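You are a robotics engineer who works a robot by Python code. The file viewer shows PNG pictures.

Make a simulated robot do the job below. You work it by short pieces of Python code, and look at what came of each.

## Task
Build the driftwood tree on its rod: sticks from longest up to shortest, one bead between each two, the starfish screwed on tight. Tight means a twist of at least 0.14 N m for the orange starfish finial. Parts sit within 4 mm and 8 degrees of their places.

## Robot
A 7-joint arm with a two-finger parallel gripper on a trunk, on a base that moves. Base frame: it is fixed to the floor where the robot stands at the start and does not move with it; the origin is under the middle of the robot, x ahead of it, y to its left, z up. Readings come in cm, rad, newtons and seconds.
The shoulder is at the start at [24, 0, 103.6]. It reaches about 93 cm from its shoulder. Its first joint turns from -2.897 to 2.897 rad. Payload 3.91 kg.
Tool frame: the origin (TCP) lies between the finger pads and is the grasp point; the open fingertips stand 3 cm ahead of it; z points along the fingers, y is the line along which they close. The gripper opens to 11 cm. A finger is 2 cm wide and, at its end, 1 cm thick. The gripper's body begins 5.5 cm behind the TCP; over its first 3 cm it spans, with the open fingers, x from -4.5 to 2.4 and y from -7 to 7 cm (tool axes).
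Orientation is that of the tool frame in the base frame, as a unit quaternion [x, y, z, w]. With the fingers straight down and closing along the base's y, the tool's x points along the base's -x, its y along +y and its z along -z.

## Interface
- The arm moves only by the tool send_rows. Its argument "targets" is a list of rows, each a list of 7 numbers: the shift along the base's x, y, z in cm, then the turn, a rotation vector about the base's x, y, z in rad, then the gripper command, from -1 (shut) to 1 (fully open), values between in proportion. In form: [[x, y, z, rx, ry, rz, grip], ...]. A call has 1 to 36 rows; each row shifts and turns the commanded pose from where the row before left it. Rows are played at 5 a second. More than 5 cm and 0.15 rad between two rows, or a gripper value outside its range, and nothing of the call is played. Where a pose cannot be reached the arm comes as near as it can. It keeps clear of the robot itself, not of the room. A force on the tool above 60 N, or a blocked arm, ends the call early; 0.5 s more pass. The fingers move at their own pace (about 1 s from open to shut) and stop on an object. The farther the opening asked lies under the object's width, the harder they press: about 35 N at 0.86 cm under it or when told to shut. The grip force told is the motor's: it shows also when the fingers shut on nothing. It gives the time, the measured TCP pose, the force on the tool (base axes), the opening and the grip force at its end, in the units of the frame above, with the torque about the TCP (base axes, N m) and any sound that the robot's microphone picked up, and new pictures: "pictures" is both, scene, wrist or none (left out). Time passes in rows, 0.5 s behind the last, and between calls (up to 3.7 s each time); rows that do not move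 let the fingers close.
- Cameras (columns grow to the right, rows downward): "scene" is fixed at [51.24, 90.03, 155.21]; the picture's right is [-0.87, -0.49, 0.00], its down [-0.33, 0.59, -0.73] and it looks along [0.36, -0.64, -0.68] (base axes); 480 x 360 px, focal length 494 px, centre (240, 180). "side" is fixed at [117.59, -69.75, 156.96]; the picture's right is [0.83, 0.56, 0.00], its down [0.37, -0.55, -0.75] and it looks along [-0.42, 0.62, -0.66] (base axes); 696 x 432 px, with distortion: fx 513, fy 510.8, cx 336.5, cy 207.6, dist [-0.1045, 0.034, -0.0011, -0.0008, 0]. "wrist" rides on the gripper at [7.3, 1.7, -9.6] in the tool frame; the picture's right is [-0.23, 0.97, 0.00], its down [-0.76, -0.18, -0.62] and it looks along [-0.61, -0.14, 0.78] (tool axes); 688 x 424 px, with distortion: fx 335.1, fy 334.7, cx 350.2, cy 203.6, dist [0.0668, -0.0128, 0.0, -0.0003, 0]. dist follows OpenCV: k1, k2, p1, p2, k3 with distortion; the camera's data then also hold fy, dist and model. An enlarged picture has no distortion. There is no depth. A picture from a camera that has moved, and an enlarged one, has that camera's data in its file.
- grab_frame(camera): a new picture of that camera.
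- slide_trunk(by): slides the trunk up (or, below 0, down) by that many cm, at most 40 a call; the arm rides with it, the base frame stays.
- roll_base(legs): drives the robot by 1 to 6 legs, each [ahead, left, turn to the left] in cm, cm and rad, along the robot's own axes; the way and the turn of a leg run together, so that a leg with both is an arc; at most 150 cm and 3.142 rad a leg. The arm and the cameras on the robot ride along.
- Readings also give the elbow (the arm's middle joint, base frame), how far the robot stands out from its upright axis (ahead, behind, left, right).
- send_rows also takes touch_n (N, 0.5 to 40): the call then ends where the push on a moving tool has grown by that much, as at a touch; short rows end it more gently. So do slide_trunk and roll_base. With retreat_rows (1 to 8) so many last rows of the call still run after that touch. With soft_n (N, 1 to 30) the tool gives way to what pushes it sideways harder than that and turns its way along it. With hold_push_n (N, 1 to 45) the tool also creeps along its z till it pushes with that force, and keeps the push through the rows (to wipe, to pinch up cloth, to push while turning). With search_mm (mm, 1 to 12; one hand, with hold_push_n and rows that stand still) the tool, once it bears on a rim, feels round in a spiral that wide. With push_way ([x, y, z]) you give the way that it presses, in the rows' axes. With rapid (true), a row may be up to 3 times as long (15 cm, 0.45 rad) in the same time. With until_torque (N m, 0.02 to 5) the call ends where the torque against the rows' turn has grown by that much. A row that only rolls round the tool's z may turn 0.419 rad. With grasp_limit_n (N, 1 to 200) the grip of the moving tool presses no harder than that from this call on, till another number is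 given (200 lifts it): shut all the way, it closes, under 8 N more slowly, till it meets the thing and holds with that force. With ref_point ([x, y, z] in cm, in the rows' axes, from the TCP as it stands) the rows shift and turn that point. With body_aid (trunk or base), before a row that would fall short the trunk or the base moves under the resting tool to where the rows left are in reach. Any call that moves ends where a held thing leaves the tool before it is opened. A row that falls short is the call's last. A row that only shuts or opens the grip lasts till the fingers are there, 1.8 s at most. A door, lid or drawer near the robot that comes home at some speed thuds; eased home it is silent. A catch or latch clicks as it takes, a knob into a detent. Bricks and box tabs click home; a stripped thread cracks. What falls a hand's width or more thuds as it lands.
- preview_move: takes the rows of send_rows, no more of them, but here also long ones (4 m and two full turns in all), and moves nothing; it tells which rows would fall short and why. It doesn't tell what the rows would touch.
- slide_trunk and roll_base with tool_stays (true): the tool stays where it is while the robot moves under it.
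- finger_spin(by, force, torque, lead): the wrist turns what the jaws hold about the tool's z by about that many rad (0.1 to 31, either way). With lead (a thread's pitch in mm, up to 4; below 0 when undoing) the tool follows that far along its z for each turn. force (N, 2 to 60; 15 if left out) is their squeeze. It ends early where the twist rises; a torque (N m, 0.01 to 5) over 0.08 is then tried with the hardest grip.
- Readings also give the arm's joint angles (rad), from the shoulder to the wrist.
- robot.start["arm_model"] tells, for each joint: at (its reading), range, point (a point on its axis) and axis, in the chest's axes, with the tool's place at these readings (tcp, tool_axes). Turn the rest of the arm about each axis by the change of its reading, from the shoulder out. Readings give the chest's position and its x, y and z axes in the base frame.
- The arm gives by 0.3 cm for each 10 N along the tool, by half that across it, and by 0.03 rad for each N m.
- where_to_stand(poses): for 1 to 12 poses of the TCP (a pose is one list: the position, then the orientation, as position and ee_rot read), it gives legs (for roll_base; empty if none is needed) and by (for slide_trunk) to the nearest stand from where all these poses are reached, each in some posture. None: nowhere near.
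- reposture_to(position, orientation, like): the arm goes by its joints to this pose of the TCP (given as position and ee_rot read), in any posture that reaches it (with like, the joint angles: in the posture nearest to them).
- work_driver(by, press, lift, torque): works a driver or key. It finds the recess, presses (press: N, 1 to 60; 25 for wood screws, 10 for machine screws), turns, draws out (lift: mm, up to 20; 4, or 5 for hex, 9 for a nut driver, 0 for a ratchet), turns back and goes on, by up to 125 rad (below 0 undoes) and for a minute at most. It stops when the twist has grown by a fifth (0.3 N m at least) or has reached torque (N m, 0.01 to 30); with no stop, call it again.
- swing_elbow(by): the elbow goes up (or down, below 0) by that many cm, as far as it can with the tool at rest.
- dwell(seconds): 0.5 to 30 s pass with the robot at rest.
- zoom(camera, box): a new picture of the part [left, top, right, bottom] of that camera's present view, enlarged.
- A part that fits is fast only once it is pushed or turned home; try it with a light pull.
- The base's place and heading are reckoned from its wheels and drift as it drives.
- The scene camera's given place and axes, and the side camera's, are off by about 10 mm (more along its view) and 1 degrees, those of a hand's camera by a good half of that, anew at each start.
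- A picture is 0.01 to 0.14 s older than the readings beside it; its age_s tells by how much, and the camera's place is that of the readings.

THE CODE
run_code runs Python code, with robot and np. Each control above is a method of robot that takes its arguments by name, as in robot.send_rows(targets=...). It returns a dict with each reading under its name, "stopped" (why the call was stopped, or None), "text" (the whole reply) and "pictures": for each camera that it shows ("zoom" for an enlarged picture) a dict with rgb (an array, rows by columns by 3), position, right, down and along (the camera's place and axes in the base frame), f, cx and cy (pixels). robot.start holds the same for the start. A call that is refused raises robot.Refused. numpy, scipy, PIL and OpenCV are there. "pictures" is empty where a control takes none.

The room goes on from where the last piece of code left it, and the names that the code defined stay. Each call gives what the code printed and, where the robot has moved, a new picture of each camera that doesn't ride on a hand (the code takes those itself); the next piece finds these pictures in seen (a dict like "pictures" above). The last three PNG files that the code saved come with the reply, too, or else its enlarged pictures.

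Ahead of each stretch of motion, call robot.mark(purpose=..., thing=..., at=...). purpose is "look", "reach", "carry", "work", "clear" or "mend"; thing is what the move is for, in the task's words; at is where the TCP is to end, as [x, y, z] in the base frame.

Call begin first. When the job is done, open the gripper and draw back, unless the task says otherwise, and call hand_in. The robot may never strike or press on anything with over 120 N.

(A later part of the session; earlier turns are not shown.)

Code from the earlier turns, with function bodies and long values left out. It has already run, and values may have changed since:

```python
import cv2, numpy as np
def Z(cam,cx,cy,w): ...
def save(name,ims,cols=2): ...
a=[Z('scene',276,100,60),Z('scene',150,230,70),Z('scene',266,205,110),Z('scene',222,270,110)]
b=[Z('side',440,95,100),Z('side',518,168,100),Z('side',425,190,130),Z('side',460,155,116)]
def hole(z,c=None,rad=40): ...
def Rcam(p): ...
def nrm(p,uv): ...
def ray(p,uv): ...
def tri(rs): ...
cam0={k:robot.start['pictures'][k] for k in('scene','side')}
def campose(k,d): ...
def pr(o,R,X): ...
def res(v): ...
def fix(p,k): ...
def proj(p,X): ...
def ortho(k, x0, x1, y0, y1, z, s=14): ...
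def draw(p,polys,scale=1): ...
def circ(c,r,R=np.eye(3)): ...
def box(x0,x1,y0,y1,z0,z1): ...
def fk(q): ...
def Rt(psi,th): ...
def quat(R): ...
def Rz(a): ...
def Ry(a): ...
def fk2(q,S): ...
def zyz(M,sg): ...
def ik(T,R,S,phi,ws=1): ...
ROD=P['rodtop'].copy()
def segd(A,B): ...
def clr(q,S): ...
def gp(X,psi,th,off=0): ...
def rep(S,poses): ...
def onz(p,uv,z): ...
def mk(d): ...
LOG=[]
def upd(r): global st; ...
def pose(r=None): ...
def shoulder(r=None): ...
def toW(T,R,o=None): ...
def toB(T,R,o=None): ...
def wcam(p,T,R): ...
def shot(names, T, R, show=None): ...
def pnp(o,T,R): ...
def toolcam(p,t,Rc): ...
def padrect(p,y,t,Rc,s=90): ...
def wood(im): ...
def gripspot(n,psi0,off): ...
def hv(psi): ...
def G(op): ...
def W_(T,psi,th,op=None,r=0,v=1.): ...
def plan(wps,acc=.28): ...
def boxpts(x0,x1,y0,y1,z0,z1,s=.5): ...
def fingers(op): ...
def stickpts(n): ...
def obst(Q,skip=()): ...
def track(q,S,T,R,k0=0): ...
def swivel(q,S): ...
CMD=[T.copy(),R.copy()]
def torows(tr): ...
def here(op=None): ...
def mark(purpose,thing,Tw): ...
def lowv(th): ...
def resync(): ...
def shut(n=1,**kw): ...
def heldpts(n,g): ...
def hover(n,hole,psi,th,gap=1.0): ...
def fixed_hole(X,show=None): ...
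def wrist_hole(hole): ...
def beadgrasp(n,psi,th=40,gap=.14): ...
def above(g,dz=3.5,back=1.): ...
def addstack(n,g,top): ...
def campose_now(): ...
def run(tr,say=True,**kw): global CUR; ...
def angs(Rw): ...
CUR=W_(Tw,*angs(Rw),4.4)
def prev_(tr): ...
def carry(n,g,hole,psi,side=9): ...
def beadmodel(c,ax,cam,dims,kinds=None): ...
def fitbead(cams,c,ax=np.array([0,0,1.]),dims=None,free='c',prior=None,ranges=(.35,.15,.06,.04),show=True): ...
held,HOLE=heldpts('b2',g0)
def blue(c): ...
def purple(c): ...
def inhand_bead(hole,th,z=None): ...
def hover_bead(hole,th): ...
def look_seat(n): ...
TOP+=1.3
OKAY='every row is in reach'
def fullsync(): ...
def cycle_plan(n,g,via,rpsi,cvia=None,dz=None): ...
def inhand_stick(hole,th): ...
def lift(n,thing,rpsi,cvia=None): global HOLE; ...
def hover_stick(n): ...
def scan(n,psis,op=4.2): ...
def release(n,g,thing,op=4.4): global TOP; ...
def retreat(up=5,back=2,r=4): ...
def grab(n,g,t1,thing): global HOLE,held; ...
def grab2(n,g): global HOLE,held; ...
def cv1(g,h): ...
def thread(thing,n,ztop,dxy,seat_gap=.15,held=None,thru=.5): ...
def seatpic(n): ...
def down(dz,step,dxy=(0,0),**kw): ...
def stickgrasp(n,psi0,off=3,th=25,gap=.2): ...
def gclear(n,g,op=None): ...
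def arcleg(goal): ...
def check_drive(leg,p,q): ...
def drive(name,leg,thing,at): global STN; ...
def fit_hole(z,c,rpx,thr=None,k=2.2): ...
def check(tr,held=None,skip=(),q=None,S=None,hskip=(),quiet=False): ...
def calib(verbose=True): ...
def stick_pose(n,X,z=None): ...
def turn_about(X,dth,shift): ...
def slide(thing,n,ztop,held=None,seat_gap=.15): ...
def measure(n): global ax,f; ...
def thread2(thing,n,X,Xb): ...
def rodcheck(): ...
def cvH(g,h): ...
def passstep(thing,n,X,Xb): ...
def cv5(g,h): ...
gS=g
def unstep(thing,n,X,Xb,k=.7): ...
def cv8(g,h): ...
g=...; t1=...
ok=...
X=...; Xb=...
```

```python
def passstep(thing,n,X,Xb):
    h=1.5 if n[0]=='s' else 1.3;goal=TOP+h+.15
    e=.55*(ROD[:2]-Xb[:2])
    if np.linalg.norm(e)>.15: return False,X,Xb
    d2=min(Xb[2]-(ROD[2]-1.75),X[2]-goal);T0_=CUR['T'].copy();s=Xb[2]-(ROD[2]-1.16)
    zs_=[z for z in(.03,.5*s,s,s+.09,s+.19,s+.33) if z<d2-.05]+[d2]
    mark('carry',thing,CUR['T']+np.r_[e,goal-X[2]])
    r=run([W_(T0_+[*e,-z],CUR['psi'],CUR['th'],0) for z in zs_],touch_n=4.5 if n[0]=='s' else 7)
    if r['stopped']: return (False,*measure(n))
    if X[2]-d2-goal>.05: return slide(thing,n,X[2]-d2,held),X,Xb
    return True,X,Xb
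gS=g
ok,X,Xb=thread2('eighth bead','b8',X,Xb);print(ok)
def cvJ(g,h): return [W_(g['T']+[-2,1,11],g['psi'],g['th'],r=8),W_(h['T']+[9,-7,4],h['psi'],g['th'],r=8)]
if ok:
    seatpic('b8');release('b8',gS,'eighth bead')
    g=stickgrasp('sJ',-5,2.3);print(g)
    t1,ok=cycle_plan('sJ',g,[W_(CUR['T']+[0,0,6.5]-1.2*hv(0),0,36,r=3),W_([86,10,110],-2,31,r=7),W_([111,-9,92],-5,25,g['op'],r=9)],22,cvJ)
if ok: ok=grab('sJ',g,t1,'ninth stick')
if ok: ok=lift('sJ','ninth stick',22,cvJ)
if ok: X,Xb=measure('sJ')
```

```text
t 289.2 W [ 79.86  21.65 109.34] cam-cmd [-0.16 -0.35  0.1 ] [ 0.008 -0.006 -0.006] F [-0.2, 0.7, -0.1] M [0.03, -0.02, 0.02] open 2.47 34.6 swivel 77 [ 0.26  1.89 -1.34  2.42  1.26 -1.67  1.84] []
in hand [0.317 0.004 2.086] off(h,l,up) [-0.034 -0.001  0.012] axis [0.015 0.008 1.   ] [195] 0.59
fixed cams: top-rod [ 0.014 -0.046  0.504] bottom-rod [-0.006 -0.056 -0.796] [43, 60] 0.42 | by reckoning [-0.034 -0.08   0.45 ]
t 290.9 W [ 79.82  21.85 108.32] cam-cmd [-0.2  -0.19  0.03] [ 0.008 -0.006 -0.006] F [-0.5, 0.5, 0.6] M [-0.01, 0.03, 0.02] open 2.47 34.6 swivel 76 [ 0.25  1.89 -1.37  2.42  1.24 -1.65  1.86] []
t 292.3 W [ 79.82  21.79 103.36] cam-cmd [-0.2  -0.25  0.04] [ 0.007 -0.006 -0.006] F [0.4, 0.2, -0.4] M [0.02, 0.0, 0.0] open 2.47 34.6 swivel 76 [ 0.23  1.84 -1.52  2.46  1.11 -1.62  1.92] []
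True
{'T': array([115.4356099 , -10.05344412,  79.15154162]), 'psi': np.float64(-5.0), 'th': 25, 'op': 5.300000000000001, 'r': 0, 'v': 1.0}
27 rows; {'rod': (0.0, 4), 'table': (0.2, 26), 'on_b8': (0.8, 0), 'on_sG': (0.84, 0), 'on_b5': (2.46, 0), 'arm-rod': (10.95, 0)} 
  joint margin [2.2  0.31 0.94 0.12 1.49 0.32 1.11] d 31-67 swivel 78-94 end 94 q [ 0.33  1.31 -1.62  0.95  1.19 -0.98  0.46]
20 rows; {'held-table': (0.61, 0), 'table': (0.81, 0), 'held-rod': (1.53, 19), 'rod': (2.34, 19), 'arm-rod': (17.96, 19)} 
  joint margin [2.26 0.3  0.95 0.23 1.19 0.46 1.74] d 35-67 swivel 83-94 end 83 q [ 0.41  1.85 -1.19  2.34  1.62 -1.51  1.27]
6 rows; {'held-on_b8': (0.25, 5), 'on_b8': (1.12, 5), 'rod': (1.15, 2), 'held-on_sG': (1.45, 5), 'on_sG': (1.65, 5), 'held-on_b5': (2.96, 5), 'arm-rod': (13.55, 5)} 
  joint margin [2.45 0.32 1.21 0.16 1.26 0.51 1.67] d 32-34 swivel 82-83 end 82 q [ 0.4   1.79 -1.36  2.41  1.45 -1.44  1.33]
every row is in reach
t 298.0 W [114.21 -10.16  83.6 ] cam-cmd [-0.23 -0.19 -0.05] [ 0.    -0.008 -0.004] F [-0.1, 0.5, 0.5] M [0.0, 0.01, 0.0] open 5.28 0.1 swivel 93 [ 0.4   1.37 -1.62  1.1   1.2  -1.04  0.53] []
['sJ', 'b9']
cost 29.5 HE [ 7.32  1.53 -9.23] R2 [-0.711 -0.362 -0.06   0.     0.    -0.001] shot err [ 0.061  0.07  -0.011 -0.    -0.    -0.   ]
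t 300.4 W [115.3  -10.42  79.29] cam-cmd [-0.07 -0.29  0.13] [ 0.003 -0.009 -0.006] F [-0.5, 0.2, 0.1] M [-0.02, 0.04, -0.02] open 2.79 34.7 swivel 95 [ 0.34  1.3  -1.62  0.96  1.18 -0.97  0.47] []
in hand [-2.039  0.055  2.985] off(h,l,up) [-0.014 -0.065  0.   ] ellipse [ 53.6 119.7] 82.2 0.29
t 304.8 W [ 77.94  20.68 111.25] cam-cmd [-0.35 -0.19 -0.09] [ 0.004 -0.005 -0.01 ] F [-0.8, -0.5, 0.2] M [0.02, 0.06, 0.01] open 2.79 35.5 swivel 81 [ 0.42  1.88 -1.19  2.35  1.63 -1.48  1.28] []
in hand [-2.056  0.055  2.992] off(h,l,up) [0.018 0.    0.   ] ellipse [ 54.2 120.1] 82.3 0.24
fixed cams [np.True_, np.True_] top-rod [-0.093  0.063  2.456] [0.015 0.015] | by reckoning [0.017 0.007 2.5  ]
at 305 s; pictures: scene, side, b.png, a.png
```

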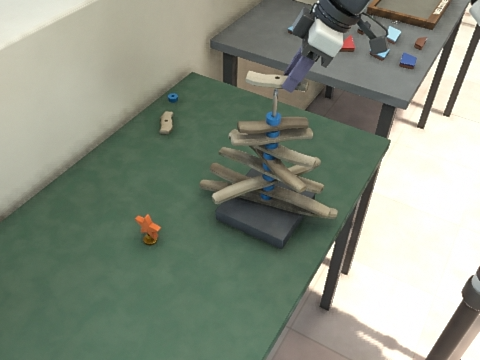

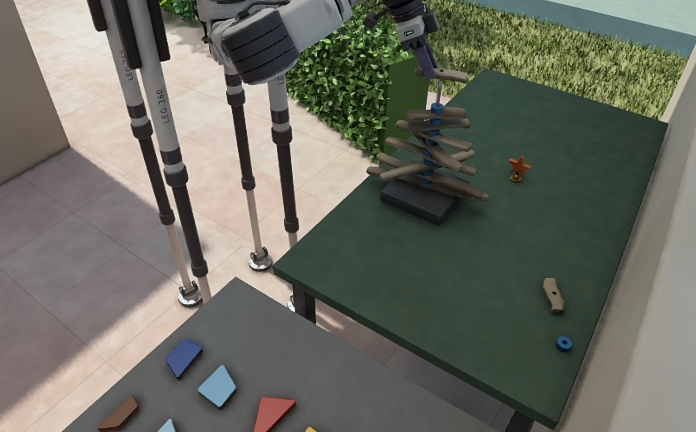

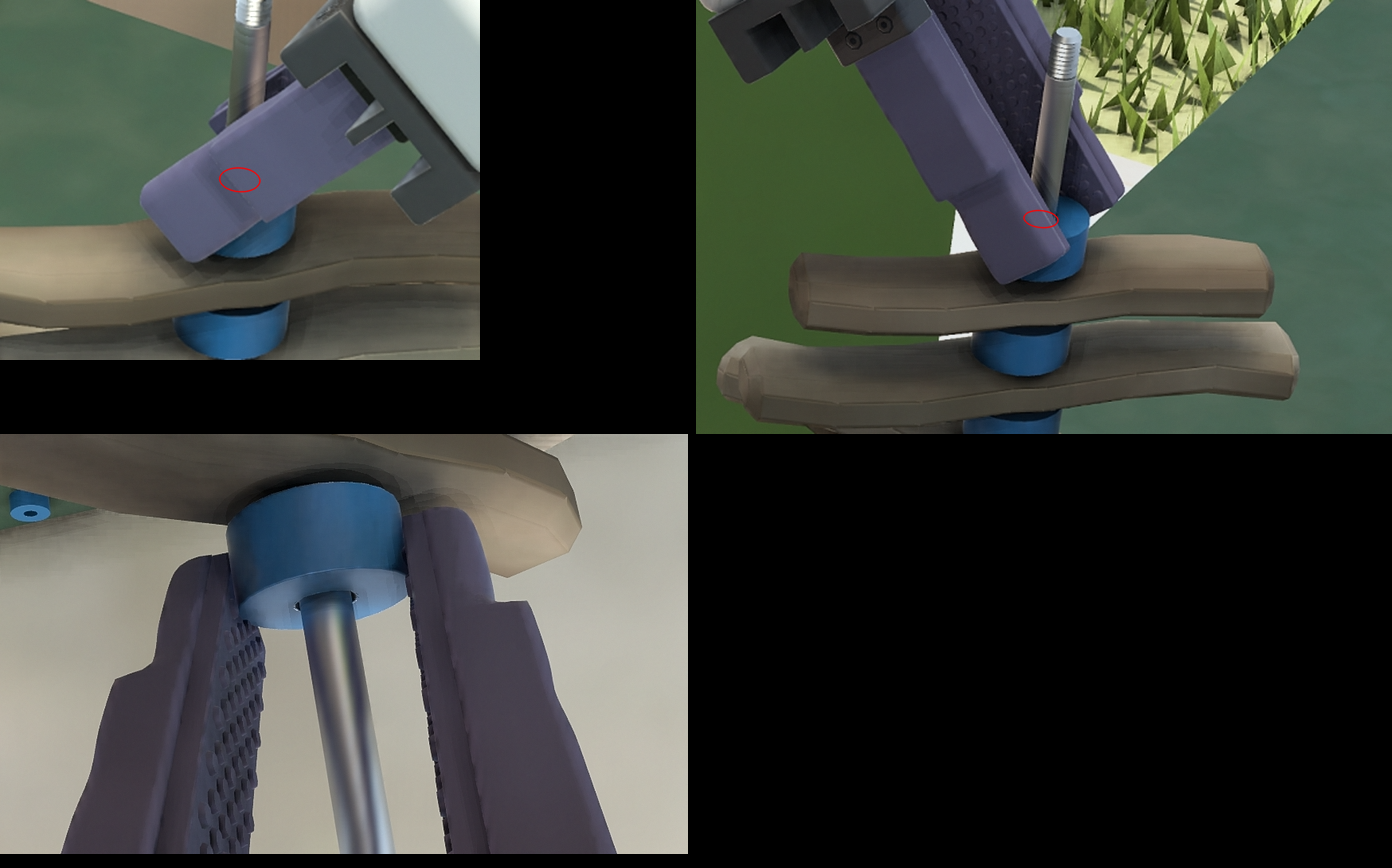

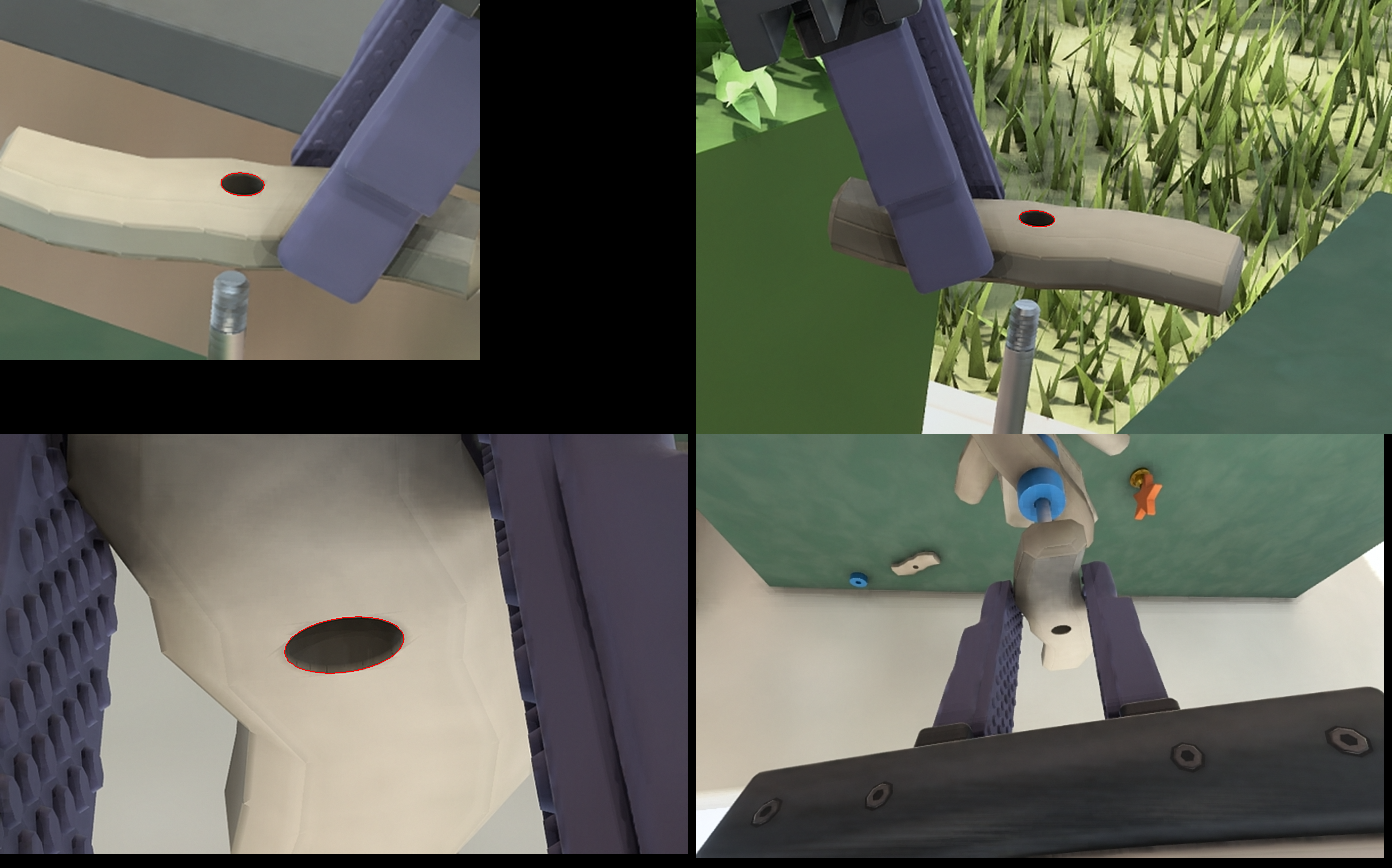

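```python
rodcheck()
print([ (l['clock'],l['stopped'],[x for x in l['text'].split('\n') if not any(x.startswith(k) for k in('clock','position','ee_rot','contact','ft_','opening','gripper','joint','elbow','trunk','robot x','stands','chest'))]) for l in LOG[-4:]])
n1=Z('scene',266,205,110);n2=Z('side',425,190,130)
save('a.png',[a[2],n1]);save('b.png',[b[2],n2])
z=fix(Z('scene',276,100,60),'scene');z2=fix(Z('side',440,95,100),'side')
save('c.png',[cv2.getRectSubPix(draw(p,[circ(ROD,.28)],4),(400,400),tuple(map(float,4*proj(p,ROD-[0,0,.4])))) for p in(fix(a[0],'scene'),z,fix(b[0],'side'),z2)],4)
def cycle_plan(n,g,via,rpsi,cvia=None,dz=None):
    pre=above(g,dz or (4.5 if n[0]=='s' else 3.5));held,hole=heldpts(n,g)
    t1=plan([here()]+via+[pre]);t2=plan([pre,dict(g,v=.5)]);cw=carry(n,g,hole,rpsi)
    if cvia: cw=cw[:1]+cvia(g,cw[-1])+cw[-2:]
    t3=plan(cw);t4=plan([t3[-1],W_(t3[-1]['T']-[0,0,ROD[2]+1-TOP-.15],rpsi,g['th'],v=.5)])
    q,b1,_=check(t1+t2,skip=(n,));q,b2,_=check(t3,held,skip=(n,),q=q);q,b3,_=check(t4,held,skip=(n,),hskip=('rod',),q=q)
    pv=prev_(t1+t2+t3+t4);print(pv)
    good=min(x['arm-rod'][0] for x in(b1,b2,b3))>2 and min(b1['rod'][0],b2['rod'][0],b2['held-rod'][0])>.9 and min(v for x in(b1,b2) for k,(v,i) in x.items() if 'table' not in k)>.3
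    return t1,pv==OKAY and good
```

```text
rod shift across views (cm) [-0.003, 0.0]
[(293.1, None, ['mean force: [0.08, -0.06, -0.17]']), (298.0, None, []), (300.4, None, []), (304.8, None, [])]
at 305 s; pictures: a.png, b.png, c.png
```

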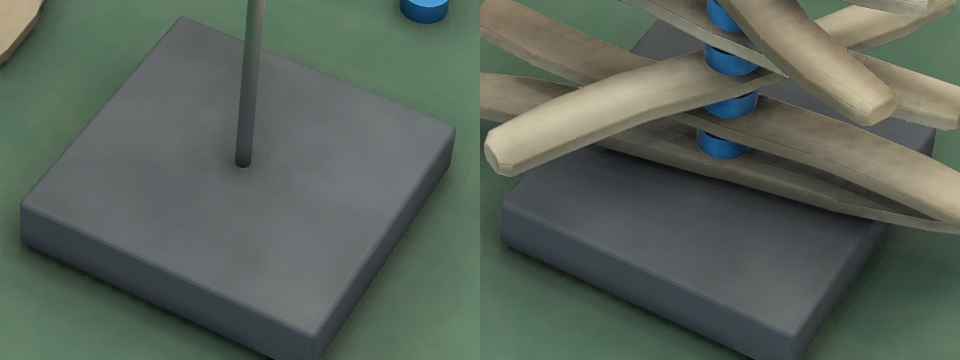

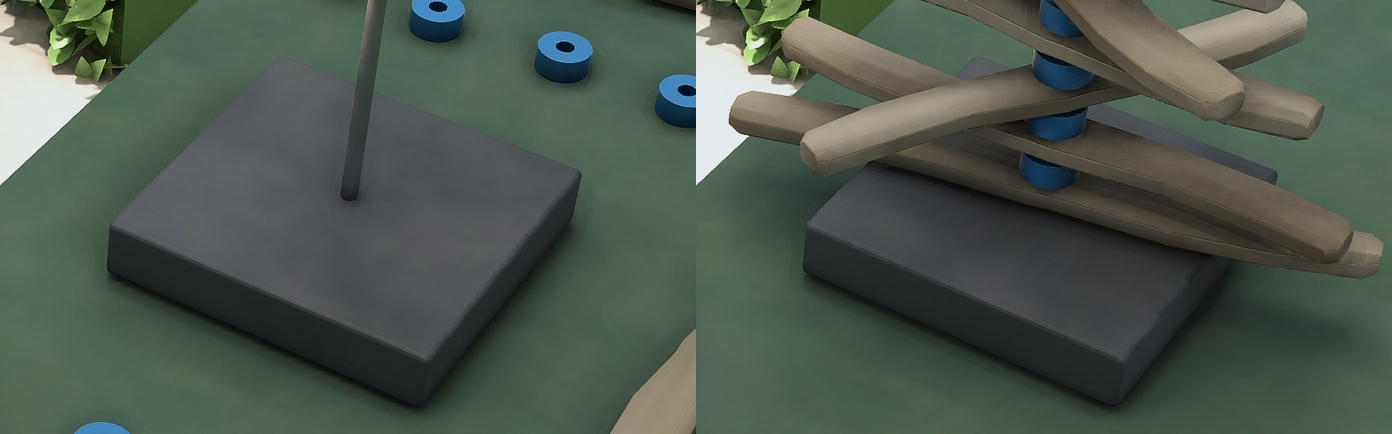

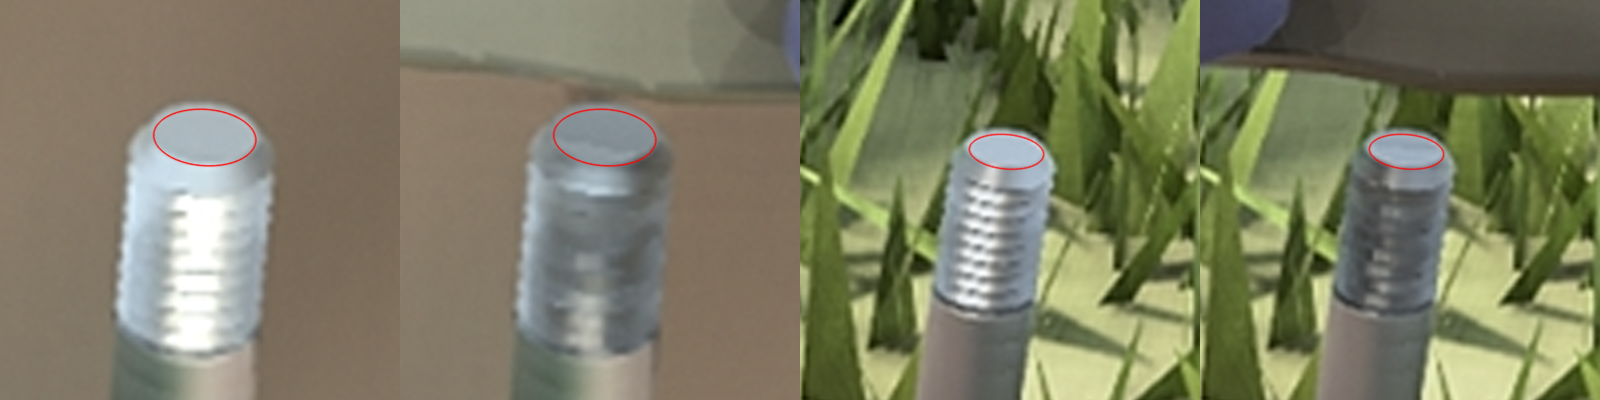

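```python
gS=g
ok,X,Xb=thread2('ninth stick','sJ',X,Xb);print(ok)
def cv9(g,h): return [W_(g['T']+[-3,1,11],g['psi'],g['th'],r=8),W_(h['T']+[9,-6,4],h['psi'],g['th'],r=8)]
if ok:
    seatpic('sJ');release('sJ',gS,'ninth stick')
    g=beadgrasp('b9',0,gap=.15)
    t1,ok=cycle_plan('b9',g,[W_(CUR['T']+[0,0,8.5],22,26,r=3),W_([88,12,113],15,30,r=7),W_([117,-2,92],2,39,r=9)],0,cv9)
if ok: ok=grab('b9',g,t1,'ninth bead')
if ok: ok=lift('b9','ninth bead',0,cv9)
if ok: X,Xb=measure('b9')
```

```text
t 306.2 W [ 78.12  20.64 109.51] cam-cmd [-0.26 -0.17 -0.12] [ 0.005 -0.005 -0.008] F [0.9, -0.8, 0.3] M [0.0, -0.03, -0.04] open 2.79 34.8 swivel 81 [ 0.42  1.86 -1.23  2.37  1.58 -1.46  1.3 ] []
in hand [-2.056  0.055  2.992] off(h,l,up) [0.018 0.    0.   ] ellipse [ 54.2 120.1] 82.3 0.24
fixed cams [np.True_, np.True_] top-rod [0.044 0.002 0.773] [0.015 0.015] | by reckoning [ 0.109 -0.056  0.794]
t 308.0 W [ 78.2   20.54 108.62] cam-cmd [-0.16 -0.26  0.01] [ 0.006 -0.005 -0.01 ] F [0.2, 0.3, 1.0] M [0.05, 0.0, -0.01] open 2.79 34.5 swivel 81 [ 0.42  1.85 -1.26  2.38  1.56 -1.45  1.31] []
t 309.3 W [ 78.24  20.54 105.05] cam-cmd [-0.11 -0.27  0.1 ] [ 0.004 -0.006 -0.009] F [-0.1, -0.2, -0.6] M [0.04, -0.01, -0.02] open 2.79 35.2 swivel 81 [ 0.41  1.81 -1.37  2.42  1.45 -1.41  1.35] []
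True
27 rows; {'table': (0.15, 26), 'on_sJ': (0.51, 0), 'rod': (1.84, 2), 'on_b8': (1.96, 0), 'on_sG': (2.28, 0), 'wall': (2.69, 26), 'arm-rod': (13.96, 0)} 
  joint margin [2.25 0.29 0.92 0.16 1.22 0.52 1.68] d 33-69 swivel 81-93 end 93 q [ 0.16  1.28 -1.64  0.81  1.05 -0.68  0.54]
20 rows; {'held-table': (0.59, 0), 'table': (0.74, 0), 'held-rod': (1.38, 19), 'rod': (1.49, 19), 'wall': (2.85, 0), 'held-wall': (2.95, 0), 'arm-rod': (13.6, 9)} 
  joint margin [2.36 0.29 0.92 0.18 1.51 0.28 1.21] d 33-69 swivel 80-93 end 80 q [ 0.24  1.86 -1.28  2.39  1.3  -1.72  1.79]
5 rows; {'held-on_sJ': (0.15, 4), 'on_sJ': (0.3, 4), 'rod': (0.95, 3), 'held-on_b8': (1.65, 4), 'on_b8': (1.8, 4), 'held-on_sG': (2.95, 4), 'arm-rod': (11.99, 4)} 
  joint margin [2.62 0.31 1.14 0.13 1.57 0.29 1.15] d 32-33 swivel 79-80 end 79 q [ 0.23  1.82 -1.42  2.43  1.18 -1.69  1.86]
every row is in reach
t 314.9 W [120.54  -2.55  82.62] cam-cmd [-0.07 -0.08  0.22] [ 0.003 -0.003 -0.002] F [-0.3, -0.3, 0.5] M [-0.02, -0.06, -0.01] open 4.35 0.0 swivel 93 [ 0.24  1.32 -1.64  0.99  1.01 -0.76  0.63] []
[]
cost 29.5 HE [ 7.32  1.53 -9.23] R2 [-0.711 -0.362 -0.06   0.     0.    -0.001] shot err [ 0.061  0.07  -0.011 -0.    -0.    -0.   ]
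bead fit [-0.104 -0.29  -0.053] [251] 0.66
t 317.1 W [121.35  -2.93  78.79] cam-cmd [-0.2  -0.28 -0.06] [ 0.004 -0.001 -0.008] F [0.4, -0.1, -0.1] M [-0.03, 0.02, 0.02] open 2.52 34.4 swivel 95 [ 0.18  1.27 -1.62  0.85  1.02 -0.69  0.56] []
in hand [0.13  0.023 2.073] off(h,l,up) [-0.017  0.023  0.119] axis [0.009 0.003 1.   ] [152] 0.45
t 321.6 W [ 79.8   21.82 111.09] cam-cmd [-0.12 -0.25  0.13] [ 0.002 -0.007 -0.009] F [0.5, -0.3, 0.2] M [0.01, -0.03, 0.03] open 2.52 35.1 swivel 80 [ 0.24  1.87 -1.28  2.4   1.3  -1.73  1.81] []
in hand [0.12  0.014 2.089] off(h,l,up) [ 0.018 -0.009 -0.006] axis [0.011 0.001 1.   ] [201] 0.54
fixed cams: top-rod [0.015 0.11  2.366] bottom-rod [0.002 0.108 1.066] [38, 83] 0.36 | by reckoning [ 0.018 -0.009  2.294]
at 322 s; pictures: scene, side, b.png, a.png
```

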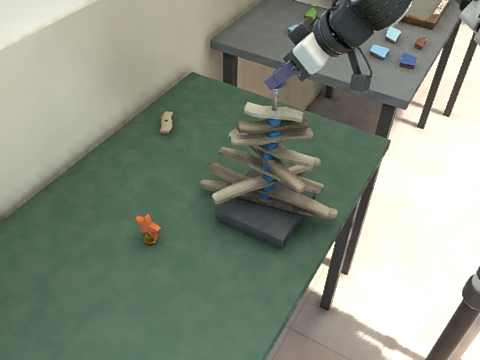

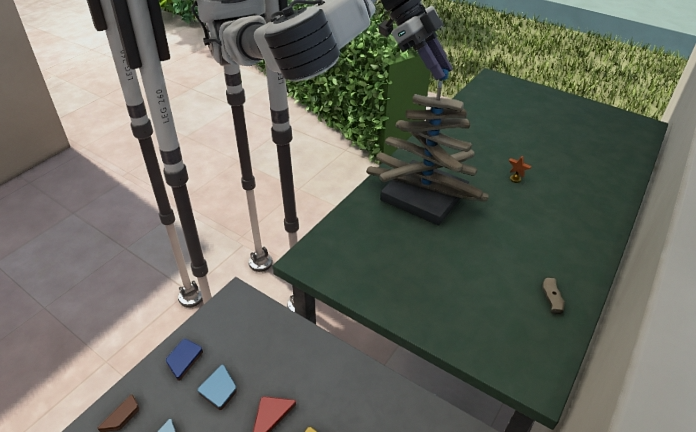

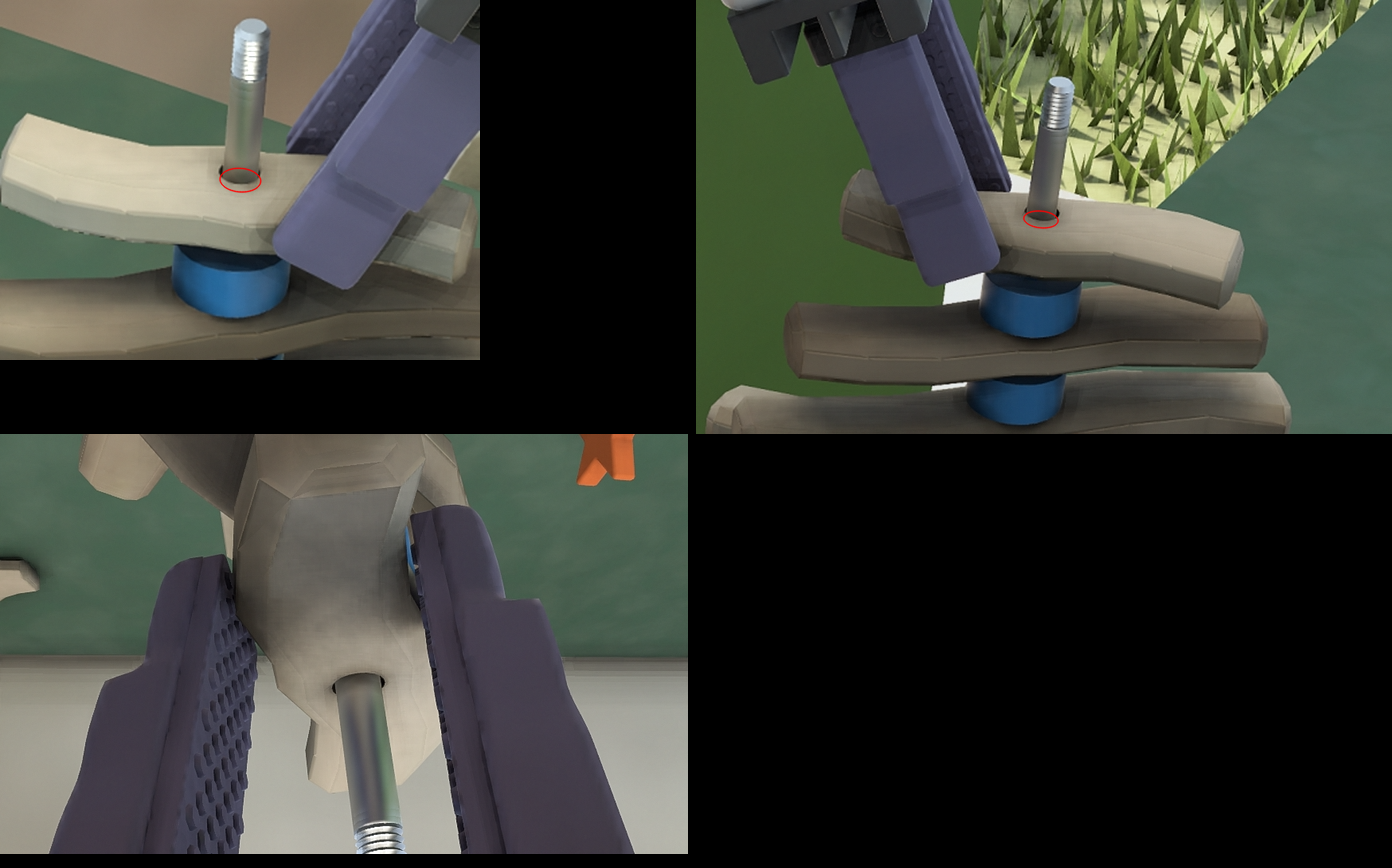

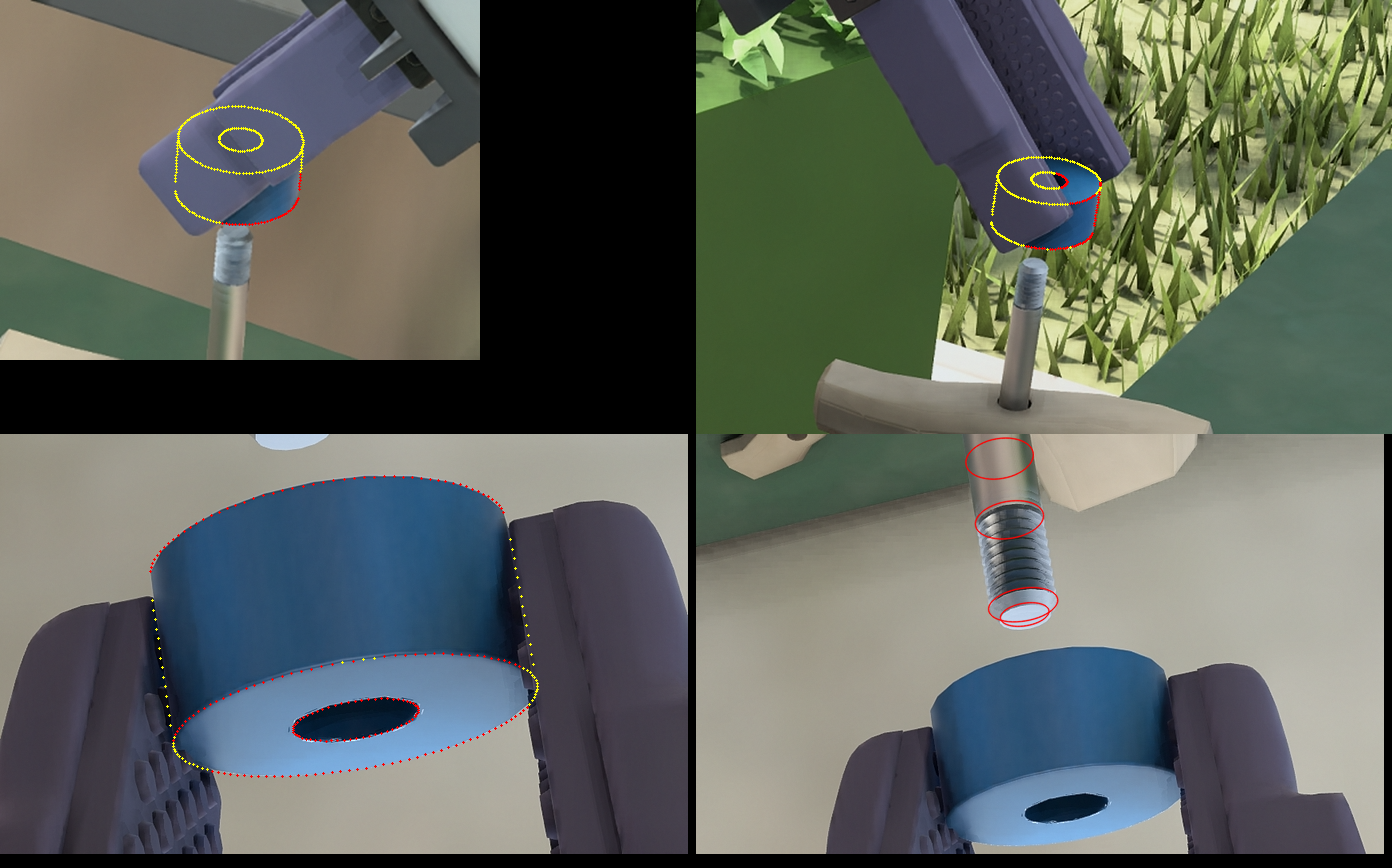

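```python
gS=g
ok,X,Xb=thread2('ninth bead','b9',X,Xb);print(ok)
if ok:
    seatpic('b9');release('b9',gS,'ninth bead')
    g=stickgrasp('sI',-60,1.8);print(g,np.round(gripspot('sI',-60,1.8),2))
    tr=plan([here(),W_(CUR['T']+[0,0,7.5],0,38,r=2.5),W_([90,17,113],-18,32,r=7),W_([108,13,97],-52,25,g['op'])]);q,best,jm=check(tr);pv=prev_(tr);print(pv)
    hd=st['robot x, y, heading'][2];S=toW(shoulder(),np.eye(3))[0];d=Rz(-hd)[:2,:2]@(np.array([48.3,0.3])-S[:2]);leg=[float(d[0]),float(d[1]),0.];print(S,leg)
    c,end=check_drive(leg,tr[-1],q)
```

```text
t 323.1 W [ 79.77  21.75 109.06] cam-cmd [-0.15 -0.2  -0.09] [ 0.003 -0.006 -0.01 ] F [-0.9, 0.5, 0.6] M [0.0, 0.02, -0.01] open 2.52 34.5 swivel 80 [ 0.24  1.84 -1.33  2.42  1.25 -1.72  1.83] []
in hand [0.115 0.013 2.097] off(h,l,up) [ 0.027 -0.01  -0.009] axis [0.01  0.001 1.   ] [199] 0.55
fixed cams: top-rod [0.031 0.033 0.474] bottom-rod [ 0.018  0.031 -0.826] [36, 86] 0.29 | by reckoning [ 0.025 -0.118  0.475]
t 324.9 W [ 79.67  21.7  108.21] cam-cmd [-0.24 -0.24 -0.01] [ 0.004 -0.008 -0.009] F [-0.4, 0.5, 0.0] M [-0.03, 0.01, 0.02] open 2.52 34.8 swivel 80 [ 0.24  1.83 -1.35  2.43  1.23 -1.72  1.84] []
t 326.0 W [ 79.65  21.62 106.1 ] cam-cmd [-0.26 -0.32  0.04] [ 0.002 -0.007 -0.011] F [-0.2, 0.4, 0.4] M [0.01, 0.01, -0.03] open 2.52 34.7 swivel 79 [ 0.23  1.83 -1.41  2.44  1.18 -1.69  1.87] []
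True
{'T': array([116.15259785,  10.14142961,  79.15154162]), 'psi': np.float64(-60.0), 'th': 25, 'op': np.float64(5.246281292110204), 'r': 0, 'v': 1.0} [-60.    -0.21   3.05   0.57]
17 rows; {'on_b9': (0.7, 0), 'on_sJ': (0.88, 0), 'rod': (1.65, 1), 'on_b8': (2.4, 0), 'arm-rod': (10.33, 11)} 
  joint margin [2.58 0.28 0.94 0.14 1.46 0.25 1.16] d 32-62 swivel 79-85 end 85 q [ 0.01  1.64 -1.63  1.27  1.23 -1.64  1.81]
every row is in reach
[ 42.83796692   2.77334684 114.41146125] [5.978536571212939, -0.4564541272928089, 0.0]
{'wall': 8.1, 'sI': 9.0, 'star': 9.0, 'on_sA': 9.0} end [113.5  10.5  97. ]
at 327 s; pictures: scene, side, a.png, b.png
```

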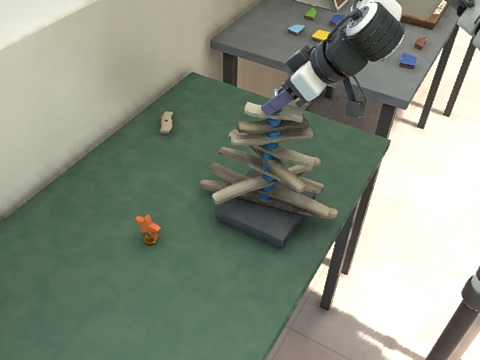

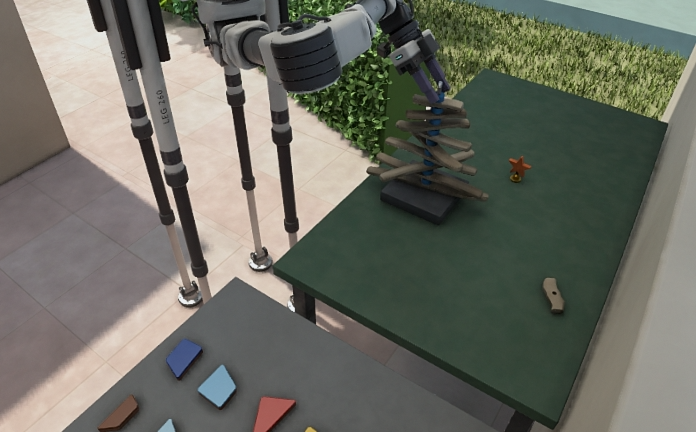

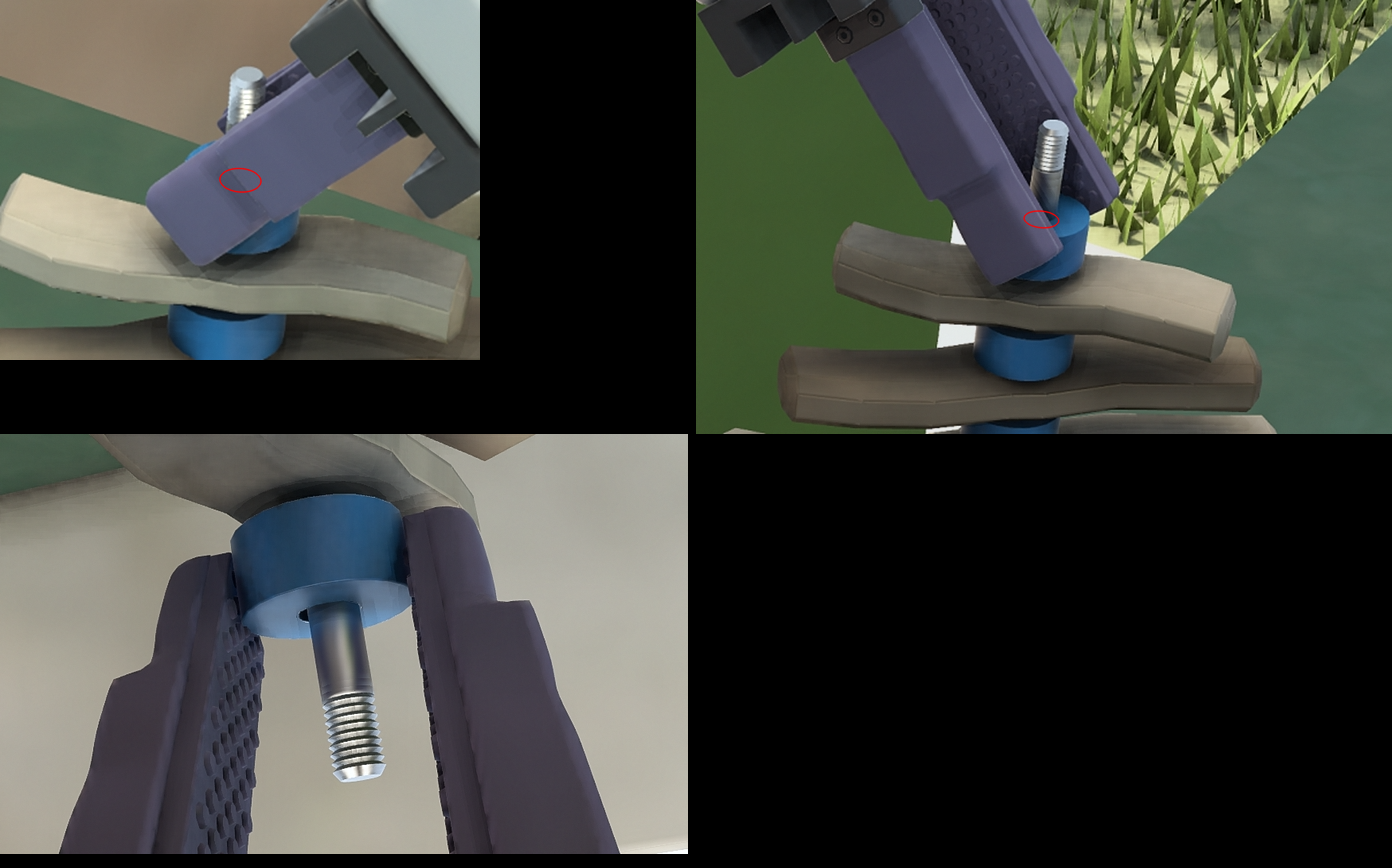

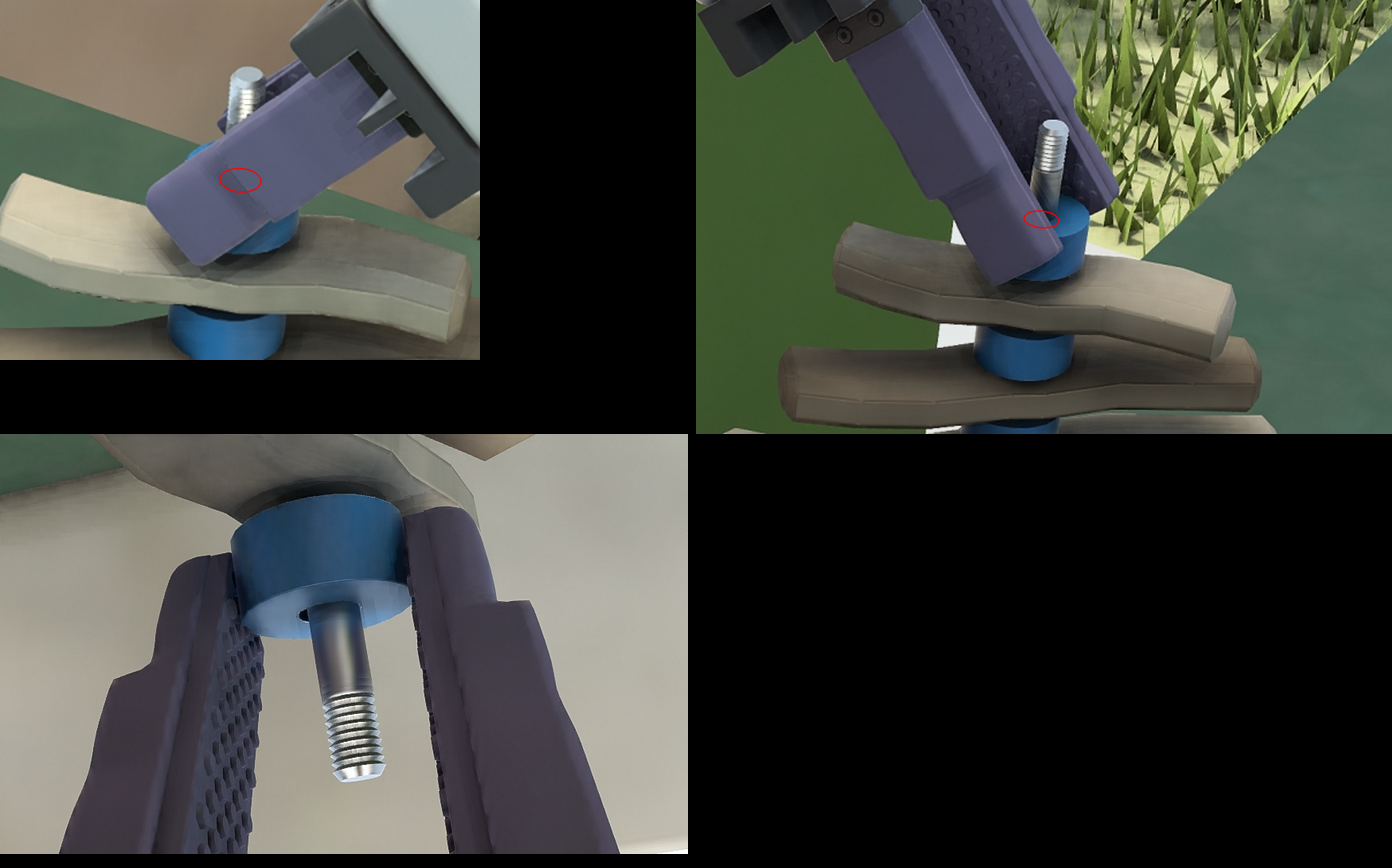

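```python
mark('reach','shortest stick',g['T']);r=run(tr)
r=drive('R3',leg,'shortest stick',end)
o=shot(['sI'],*CMD);print(list(o));calib();fullsync()
def cvI(g,h): return [W_(g['T']+[-2,0,11],g['psi']+8,g['th'],r=8),W_(h['T']+[12,-3,5],h['psi']-14,g['th'],r=8)]
t1,ok=cycle_plan('sI',g,[],18,cvI)
if ok: ok=grab('sI',g,t1,'shortest stick')
if ok: ok=lift('sI','shortest stick',18,cvI)
if ok: X,Xb=measure('sI')
```

```text
t 330.4 W [107.7   12.96  97.21] cam-cmd [-0.3  -0.04  0.21] [-0.006 -0.006 -0.011] F [0.2, -0.5, -0.3] M [-0.01, -0.03, 0.02] open 5.25 0.1 swivel 86 [ 0.    1.62 -1.62  1.27  1.2  -1.65  1.83] []
None [26.57   8.56  -0.344] turn 0.0018 pred-cam [ 0.35 -0.04  0.04] pred-read [0.22 0.03 0.  ]
[]
cost 29.5 HE [ 7.32  1.53 -9.23] R3 [-0.711 -0.362 -0.06  -0.     0.    -0.001] shot err [ 0.061  0.07  -0.011 -0.    -0.    -0.   ]
13 rows; {'table': (0.2, 12), 'arm-rod': (14.45, 12)} 
  joint margin [2.7  0.55 0.82 0.85 1.66 0.37 1.12] d 62-68 swivel 86-86 end 86 q [-0.16  1.37 -1.74  0.89  1.09 -1.42  1.86]
20 rows; {'held-table': (0.57, 0), 'table': (0.77, 0), 'held-rod': (1.42, 19), 'rod': (2.1, 19), 'arm-rod': (13.05, 7)} 
  joint margin [2.57 0.32 0.83 0.16 1.2  0.3  1.14] d 32-68 swivel 85-87 end 85 q [ 0.25  1.81 -1.14  2.41  1.62 -1.66  1.53]
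4 rows; {'held-on_b9': (0.17, 3), 'rod': (0.83, 1), 'on_b9': (0.89, 3), 'held-on_sJ': (1.44, 3), 'on_sJ': (1.64, 3), 'held-on_b8': (2.94, 3), 'arm-rod': (14.09, 3)} 
  joint margin [2.61 0.36 1.33 0.11 1.26 0.35 1.43] d 31-32 swivel 85-85 end 85 q [ 0.25  1.78 -1.23  2.45  1.52 -1.62  1.57]
every row is in reach
t 333.7 W [115.11  11.13  83.64] cam-cmd [-0.55  0.12 -0.01] [-0.006 -0.01  -0.014] F [-0.8, -1.0, -0.5] M [0.03, 0.03, -0.03] open 5.25 0.0 swivel 87 [-0.13  1.43 -1.71  1.    1.1  -1.51  1.92] []
['sI']
cost 29.5 HE [ 7.32  1.53 -9.23] R3 [-0.895 -0.262 -0.062  0.     0.    -0.001] shot err [-0.001  0.001 -0.002  0.     0.    -0.   ]
t 336.1 W [115.54  10.23  79.21] cam-cmd [-0.61  0.08  0.06] [-0.006 -0.005 -0.01 ] F [1.3, 0.5, 0.4] M [0.01, -0.03, 0.01] open 2.98 34.7 swivel 88 [-0.16  1.36 -1.72  0.9   1.05 -1.44  1.88] []
in hand [-1.81   0.137  2.863] off(h,l,up) [ 0.227 -0.07  -0.   ] ellipse [ 55.7 121.5] 82.6 0.28
t 340.4 W [ 78.22  21.11 111.31] cam-cmd [-0.27  0.04 -0.01] [ 0.003 -0.011 -0.014] F [0.8, 0.4, -0.6] M [-0.02, 0.01, 0.0] open 2.98 34.3 swivel 85 [ 0.24  1.81 -1.13  2.42  1.61 -1.67  1.56] []
in hand [-1.817  0.143  2.866] off(h,l,up) [ 0.008  0.006 -0.   ] ellipse [ 55.7 122.3] 83.0 0.25
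fixed cams [np.True_, np.True_] top-rod [0.075 0.067 2.619] [0.016 0.016] | by reckoning [0.006 0.008 2.5  ]
at 340 s; pictures: scene, side, a.png
```

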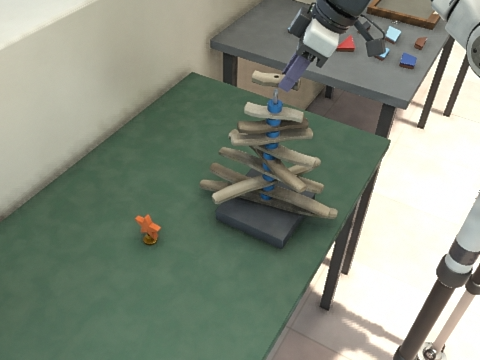

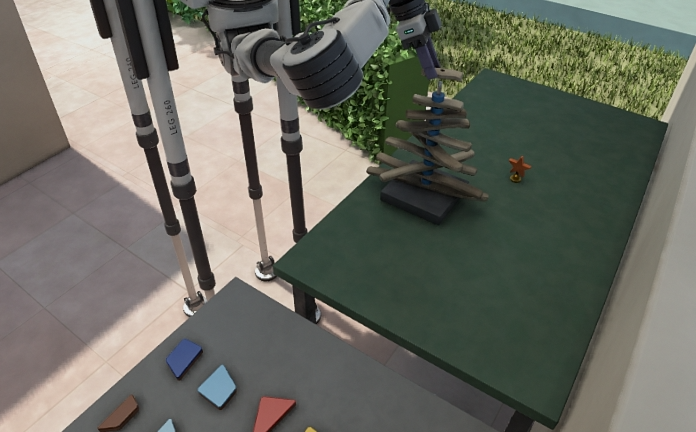

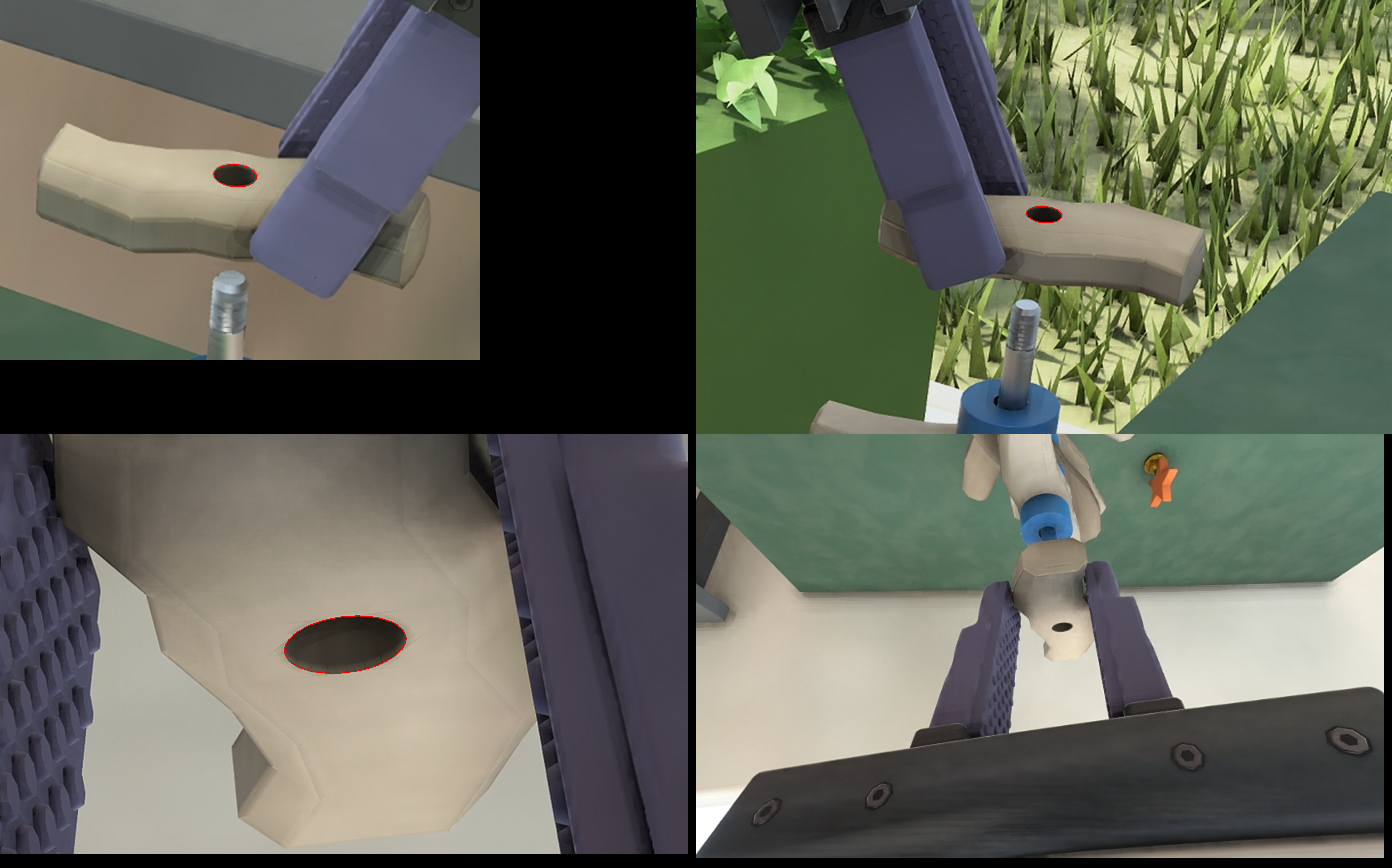

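```python
gS=g
ok,X,Xb=thread2('shortest stick','sI',X,Xb);print(ok)
if ok:
    release('sI',gS,'shortest stick');print(TOP,ROD[2]-TOP)
    Xt=np.r_[ROD[:2],TOP]
    save('a.png',[cv2.getRectSubPix(draw(z,[circ(Xt,.46)],3),(600,500),tuple(map(float,3*proj(z,Xt+[0,0,.3])))) for z in(fix(Z(k,*proj(fix(cam0[k],k),Xt),wd),k) for k,wd in(('scene',60),('side',87)))])
    s1=fix(Z('scene',149,230,60),'scene');s2=fix(Z('side',518,168,87),'side')
    save('b.png',[cv2.resize(s1['rgb'][:,100:400],None,fx=2.5,fy=2.5,interpolation=cv2.INTER_CUBIC),cv2.resize(s2['rgb'][60:360,220:480],None,fx=3,fy=3,interpolation=cv2.INTER_CUBIC)])
```

```text
t 342.0 W [ 78.14  20.91 109.58] cam-cmd [-0.27 -0.1   0.13] [ 0.004 -0.011 -0.014] F [-0.2, -0.8, -1.7] M [-0.01, -0.02, 0.03] open 2.98 34.8 swivel 85 [ 0.24  1.79 -1.18  2.45  1.56 -1.66  1.58] []
in hand [-1.816  0.143  2.866] off(h,l,up) [ 0.008  0.006 -0.   ] ellipse [ 55.7 122.2] 83.0 0.24
fixed cams [np.True_, np.True_] top-rod [-0.038  0.016  0.796] [0.017 0.017] | by reckoning [-0.069 -0.059  0.631]
t 343.8 W [ 78.26  20.87 108.48] cam-cmd [-0.17 -0.13  0.07] [ 0.004 -0.011 -0.014] F [0.0, -0.1, -0.3] M [-0.04, 0.01, -0.05] open 2.98 34.9 swivel 85 [ 0.25  1.78 -1.21  2.46  1.53 -1.64  1.59] []
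t 344.5 W [ 78.21  20.87 107.76] cam-cmd [-0.22 -0.13  0.22] [ 0.002 -0.012 -0.014] F [0.7, 0.3, -0.6] M [-0.01, -0.03, -0.02] open 2.98 35.5 swivel 85 [ 0.24  1.77 -1.23  2.47  1.51 -1.64  1.6 ] []
True
105.72999999999998 1.2618781914686963
at 345 s; pictures: scene, side, a.png, b.png
```

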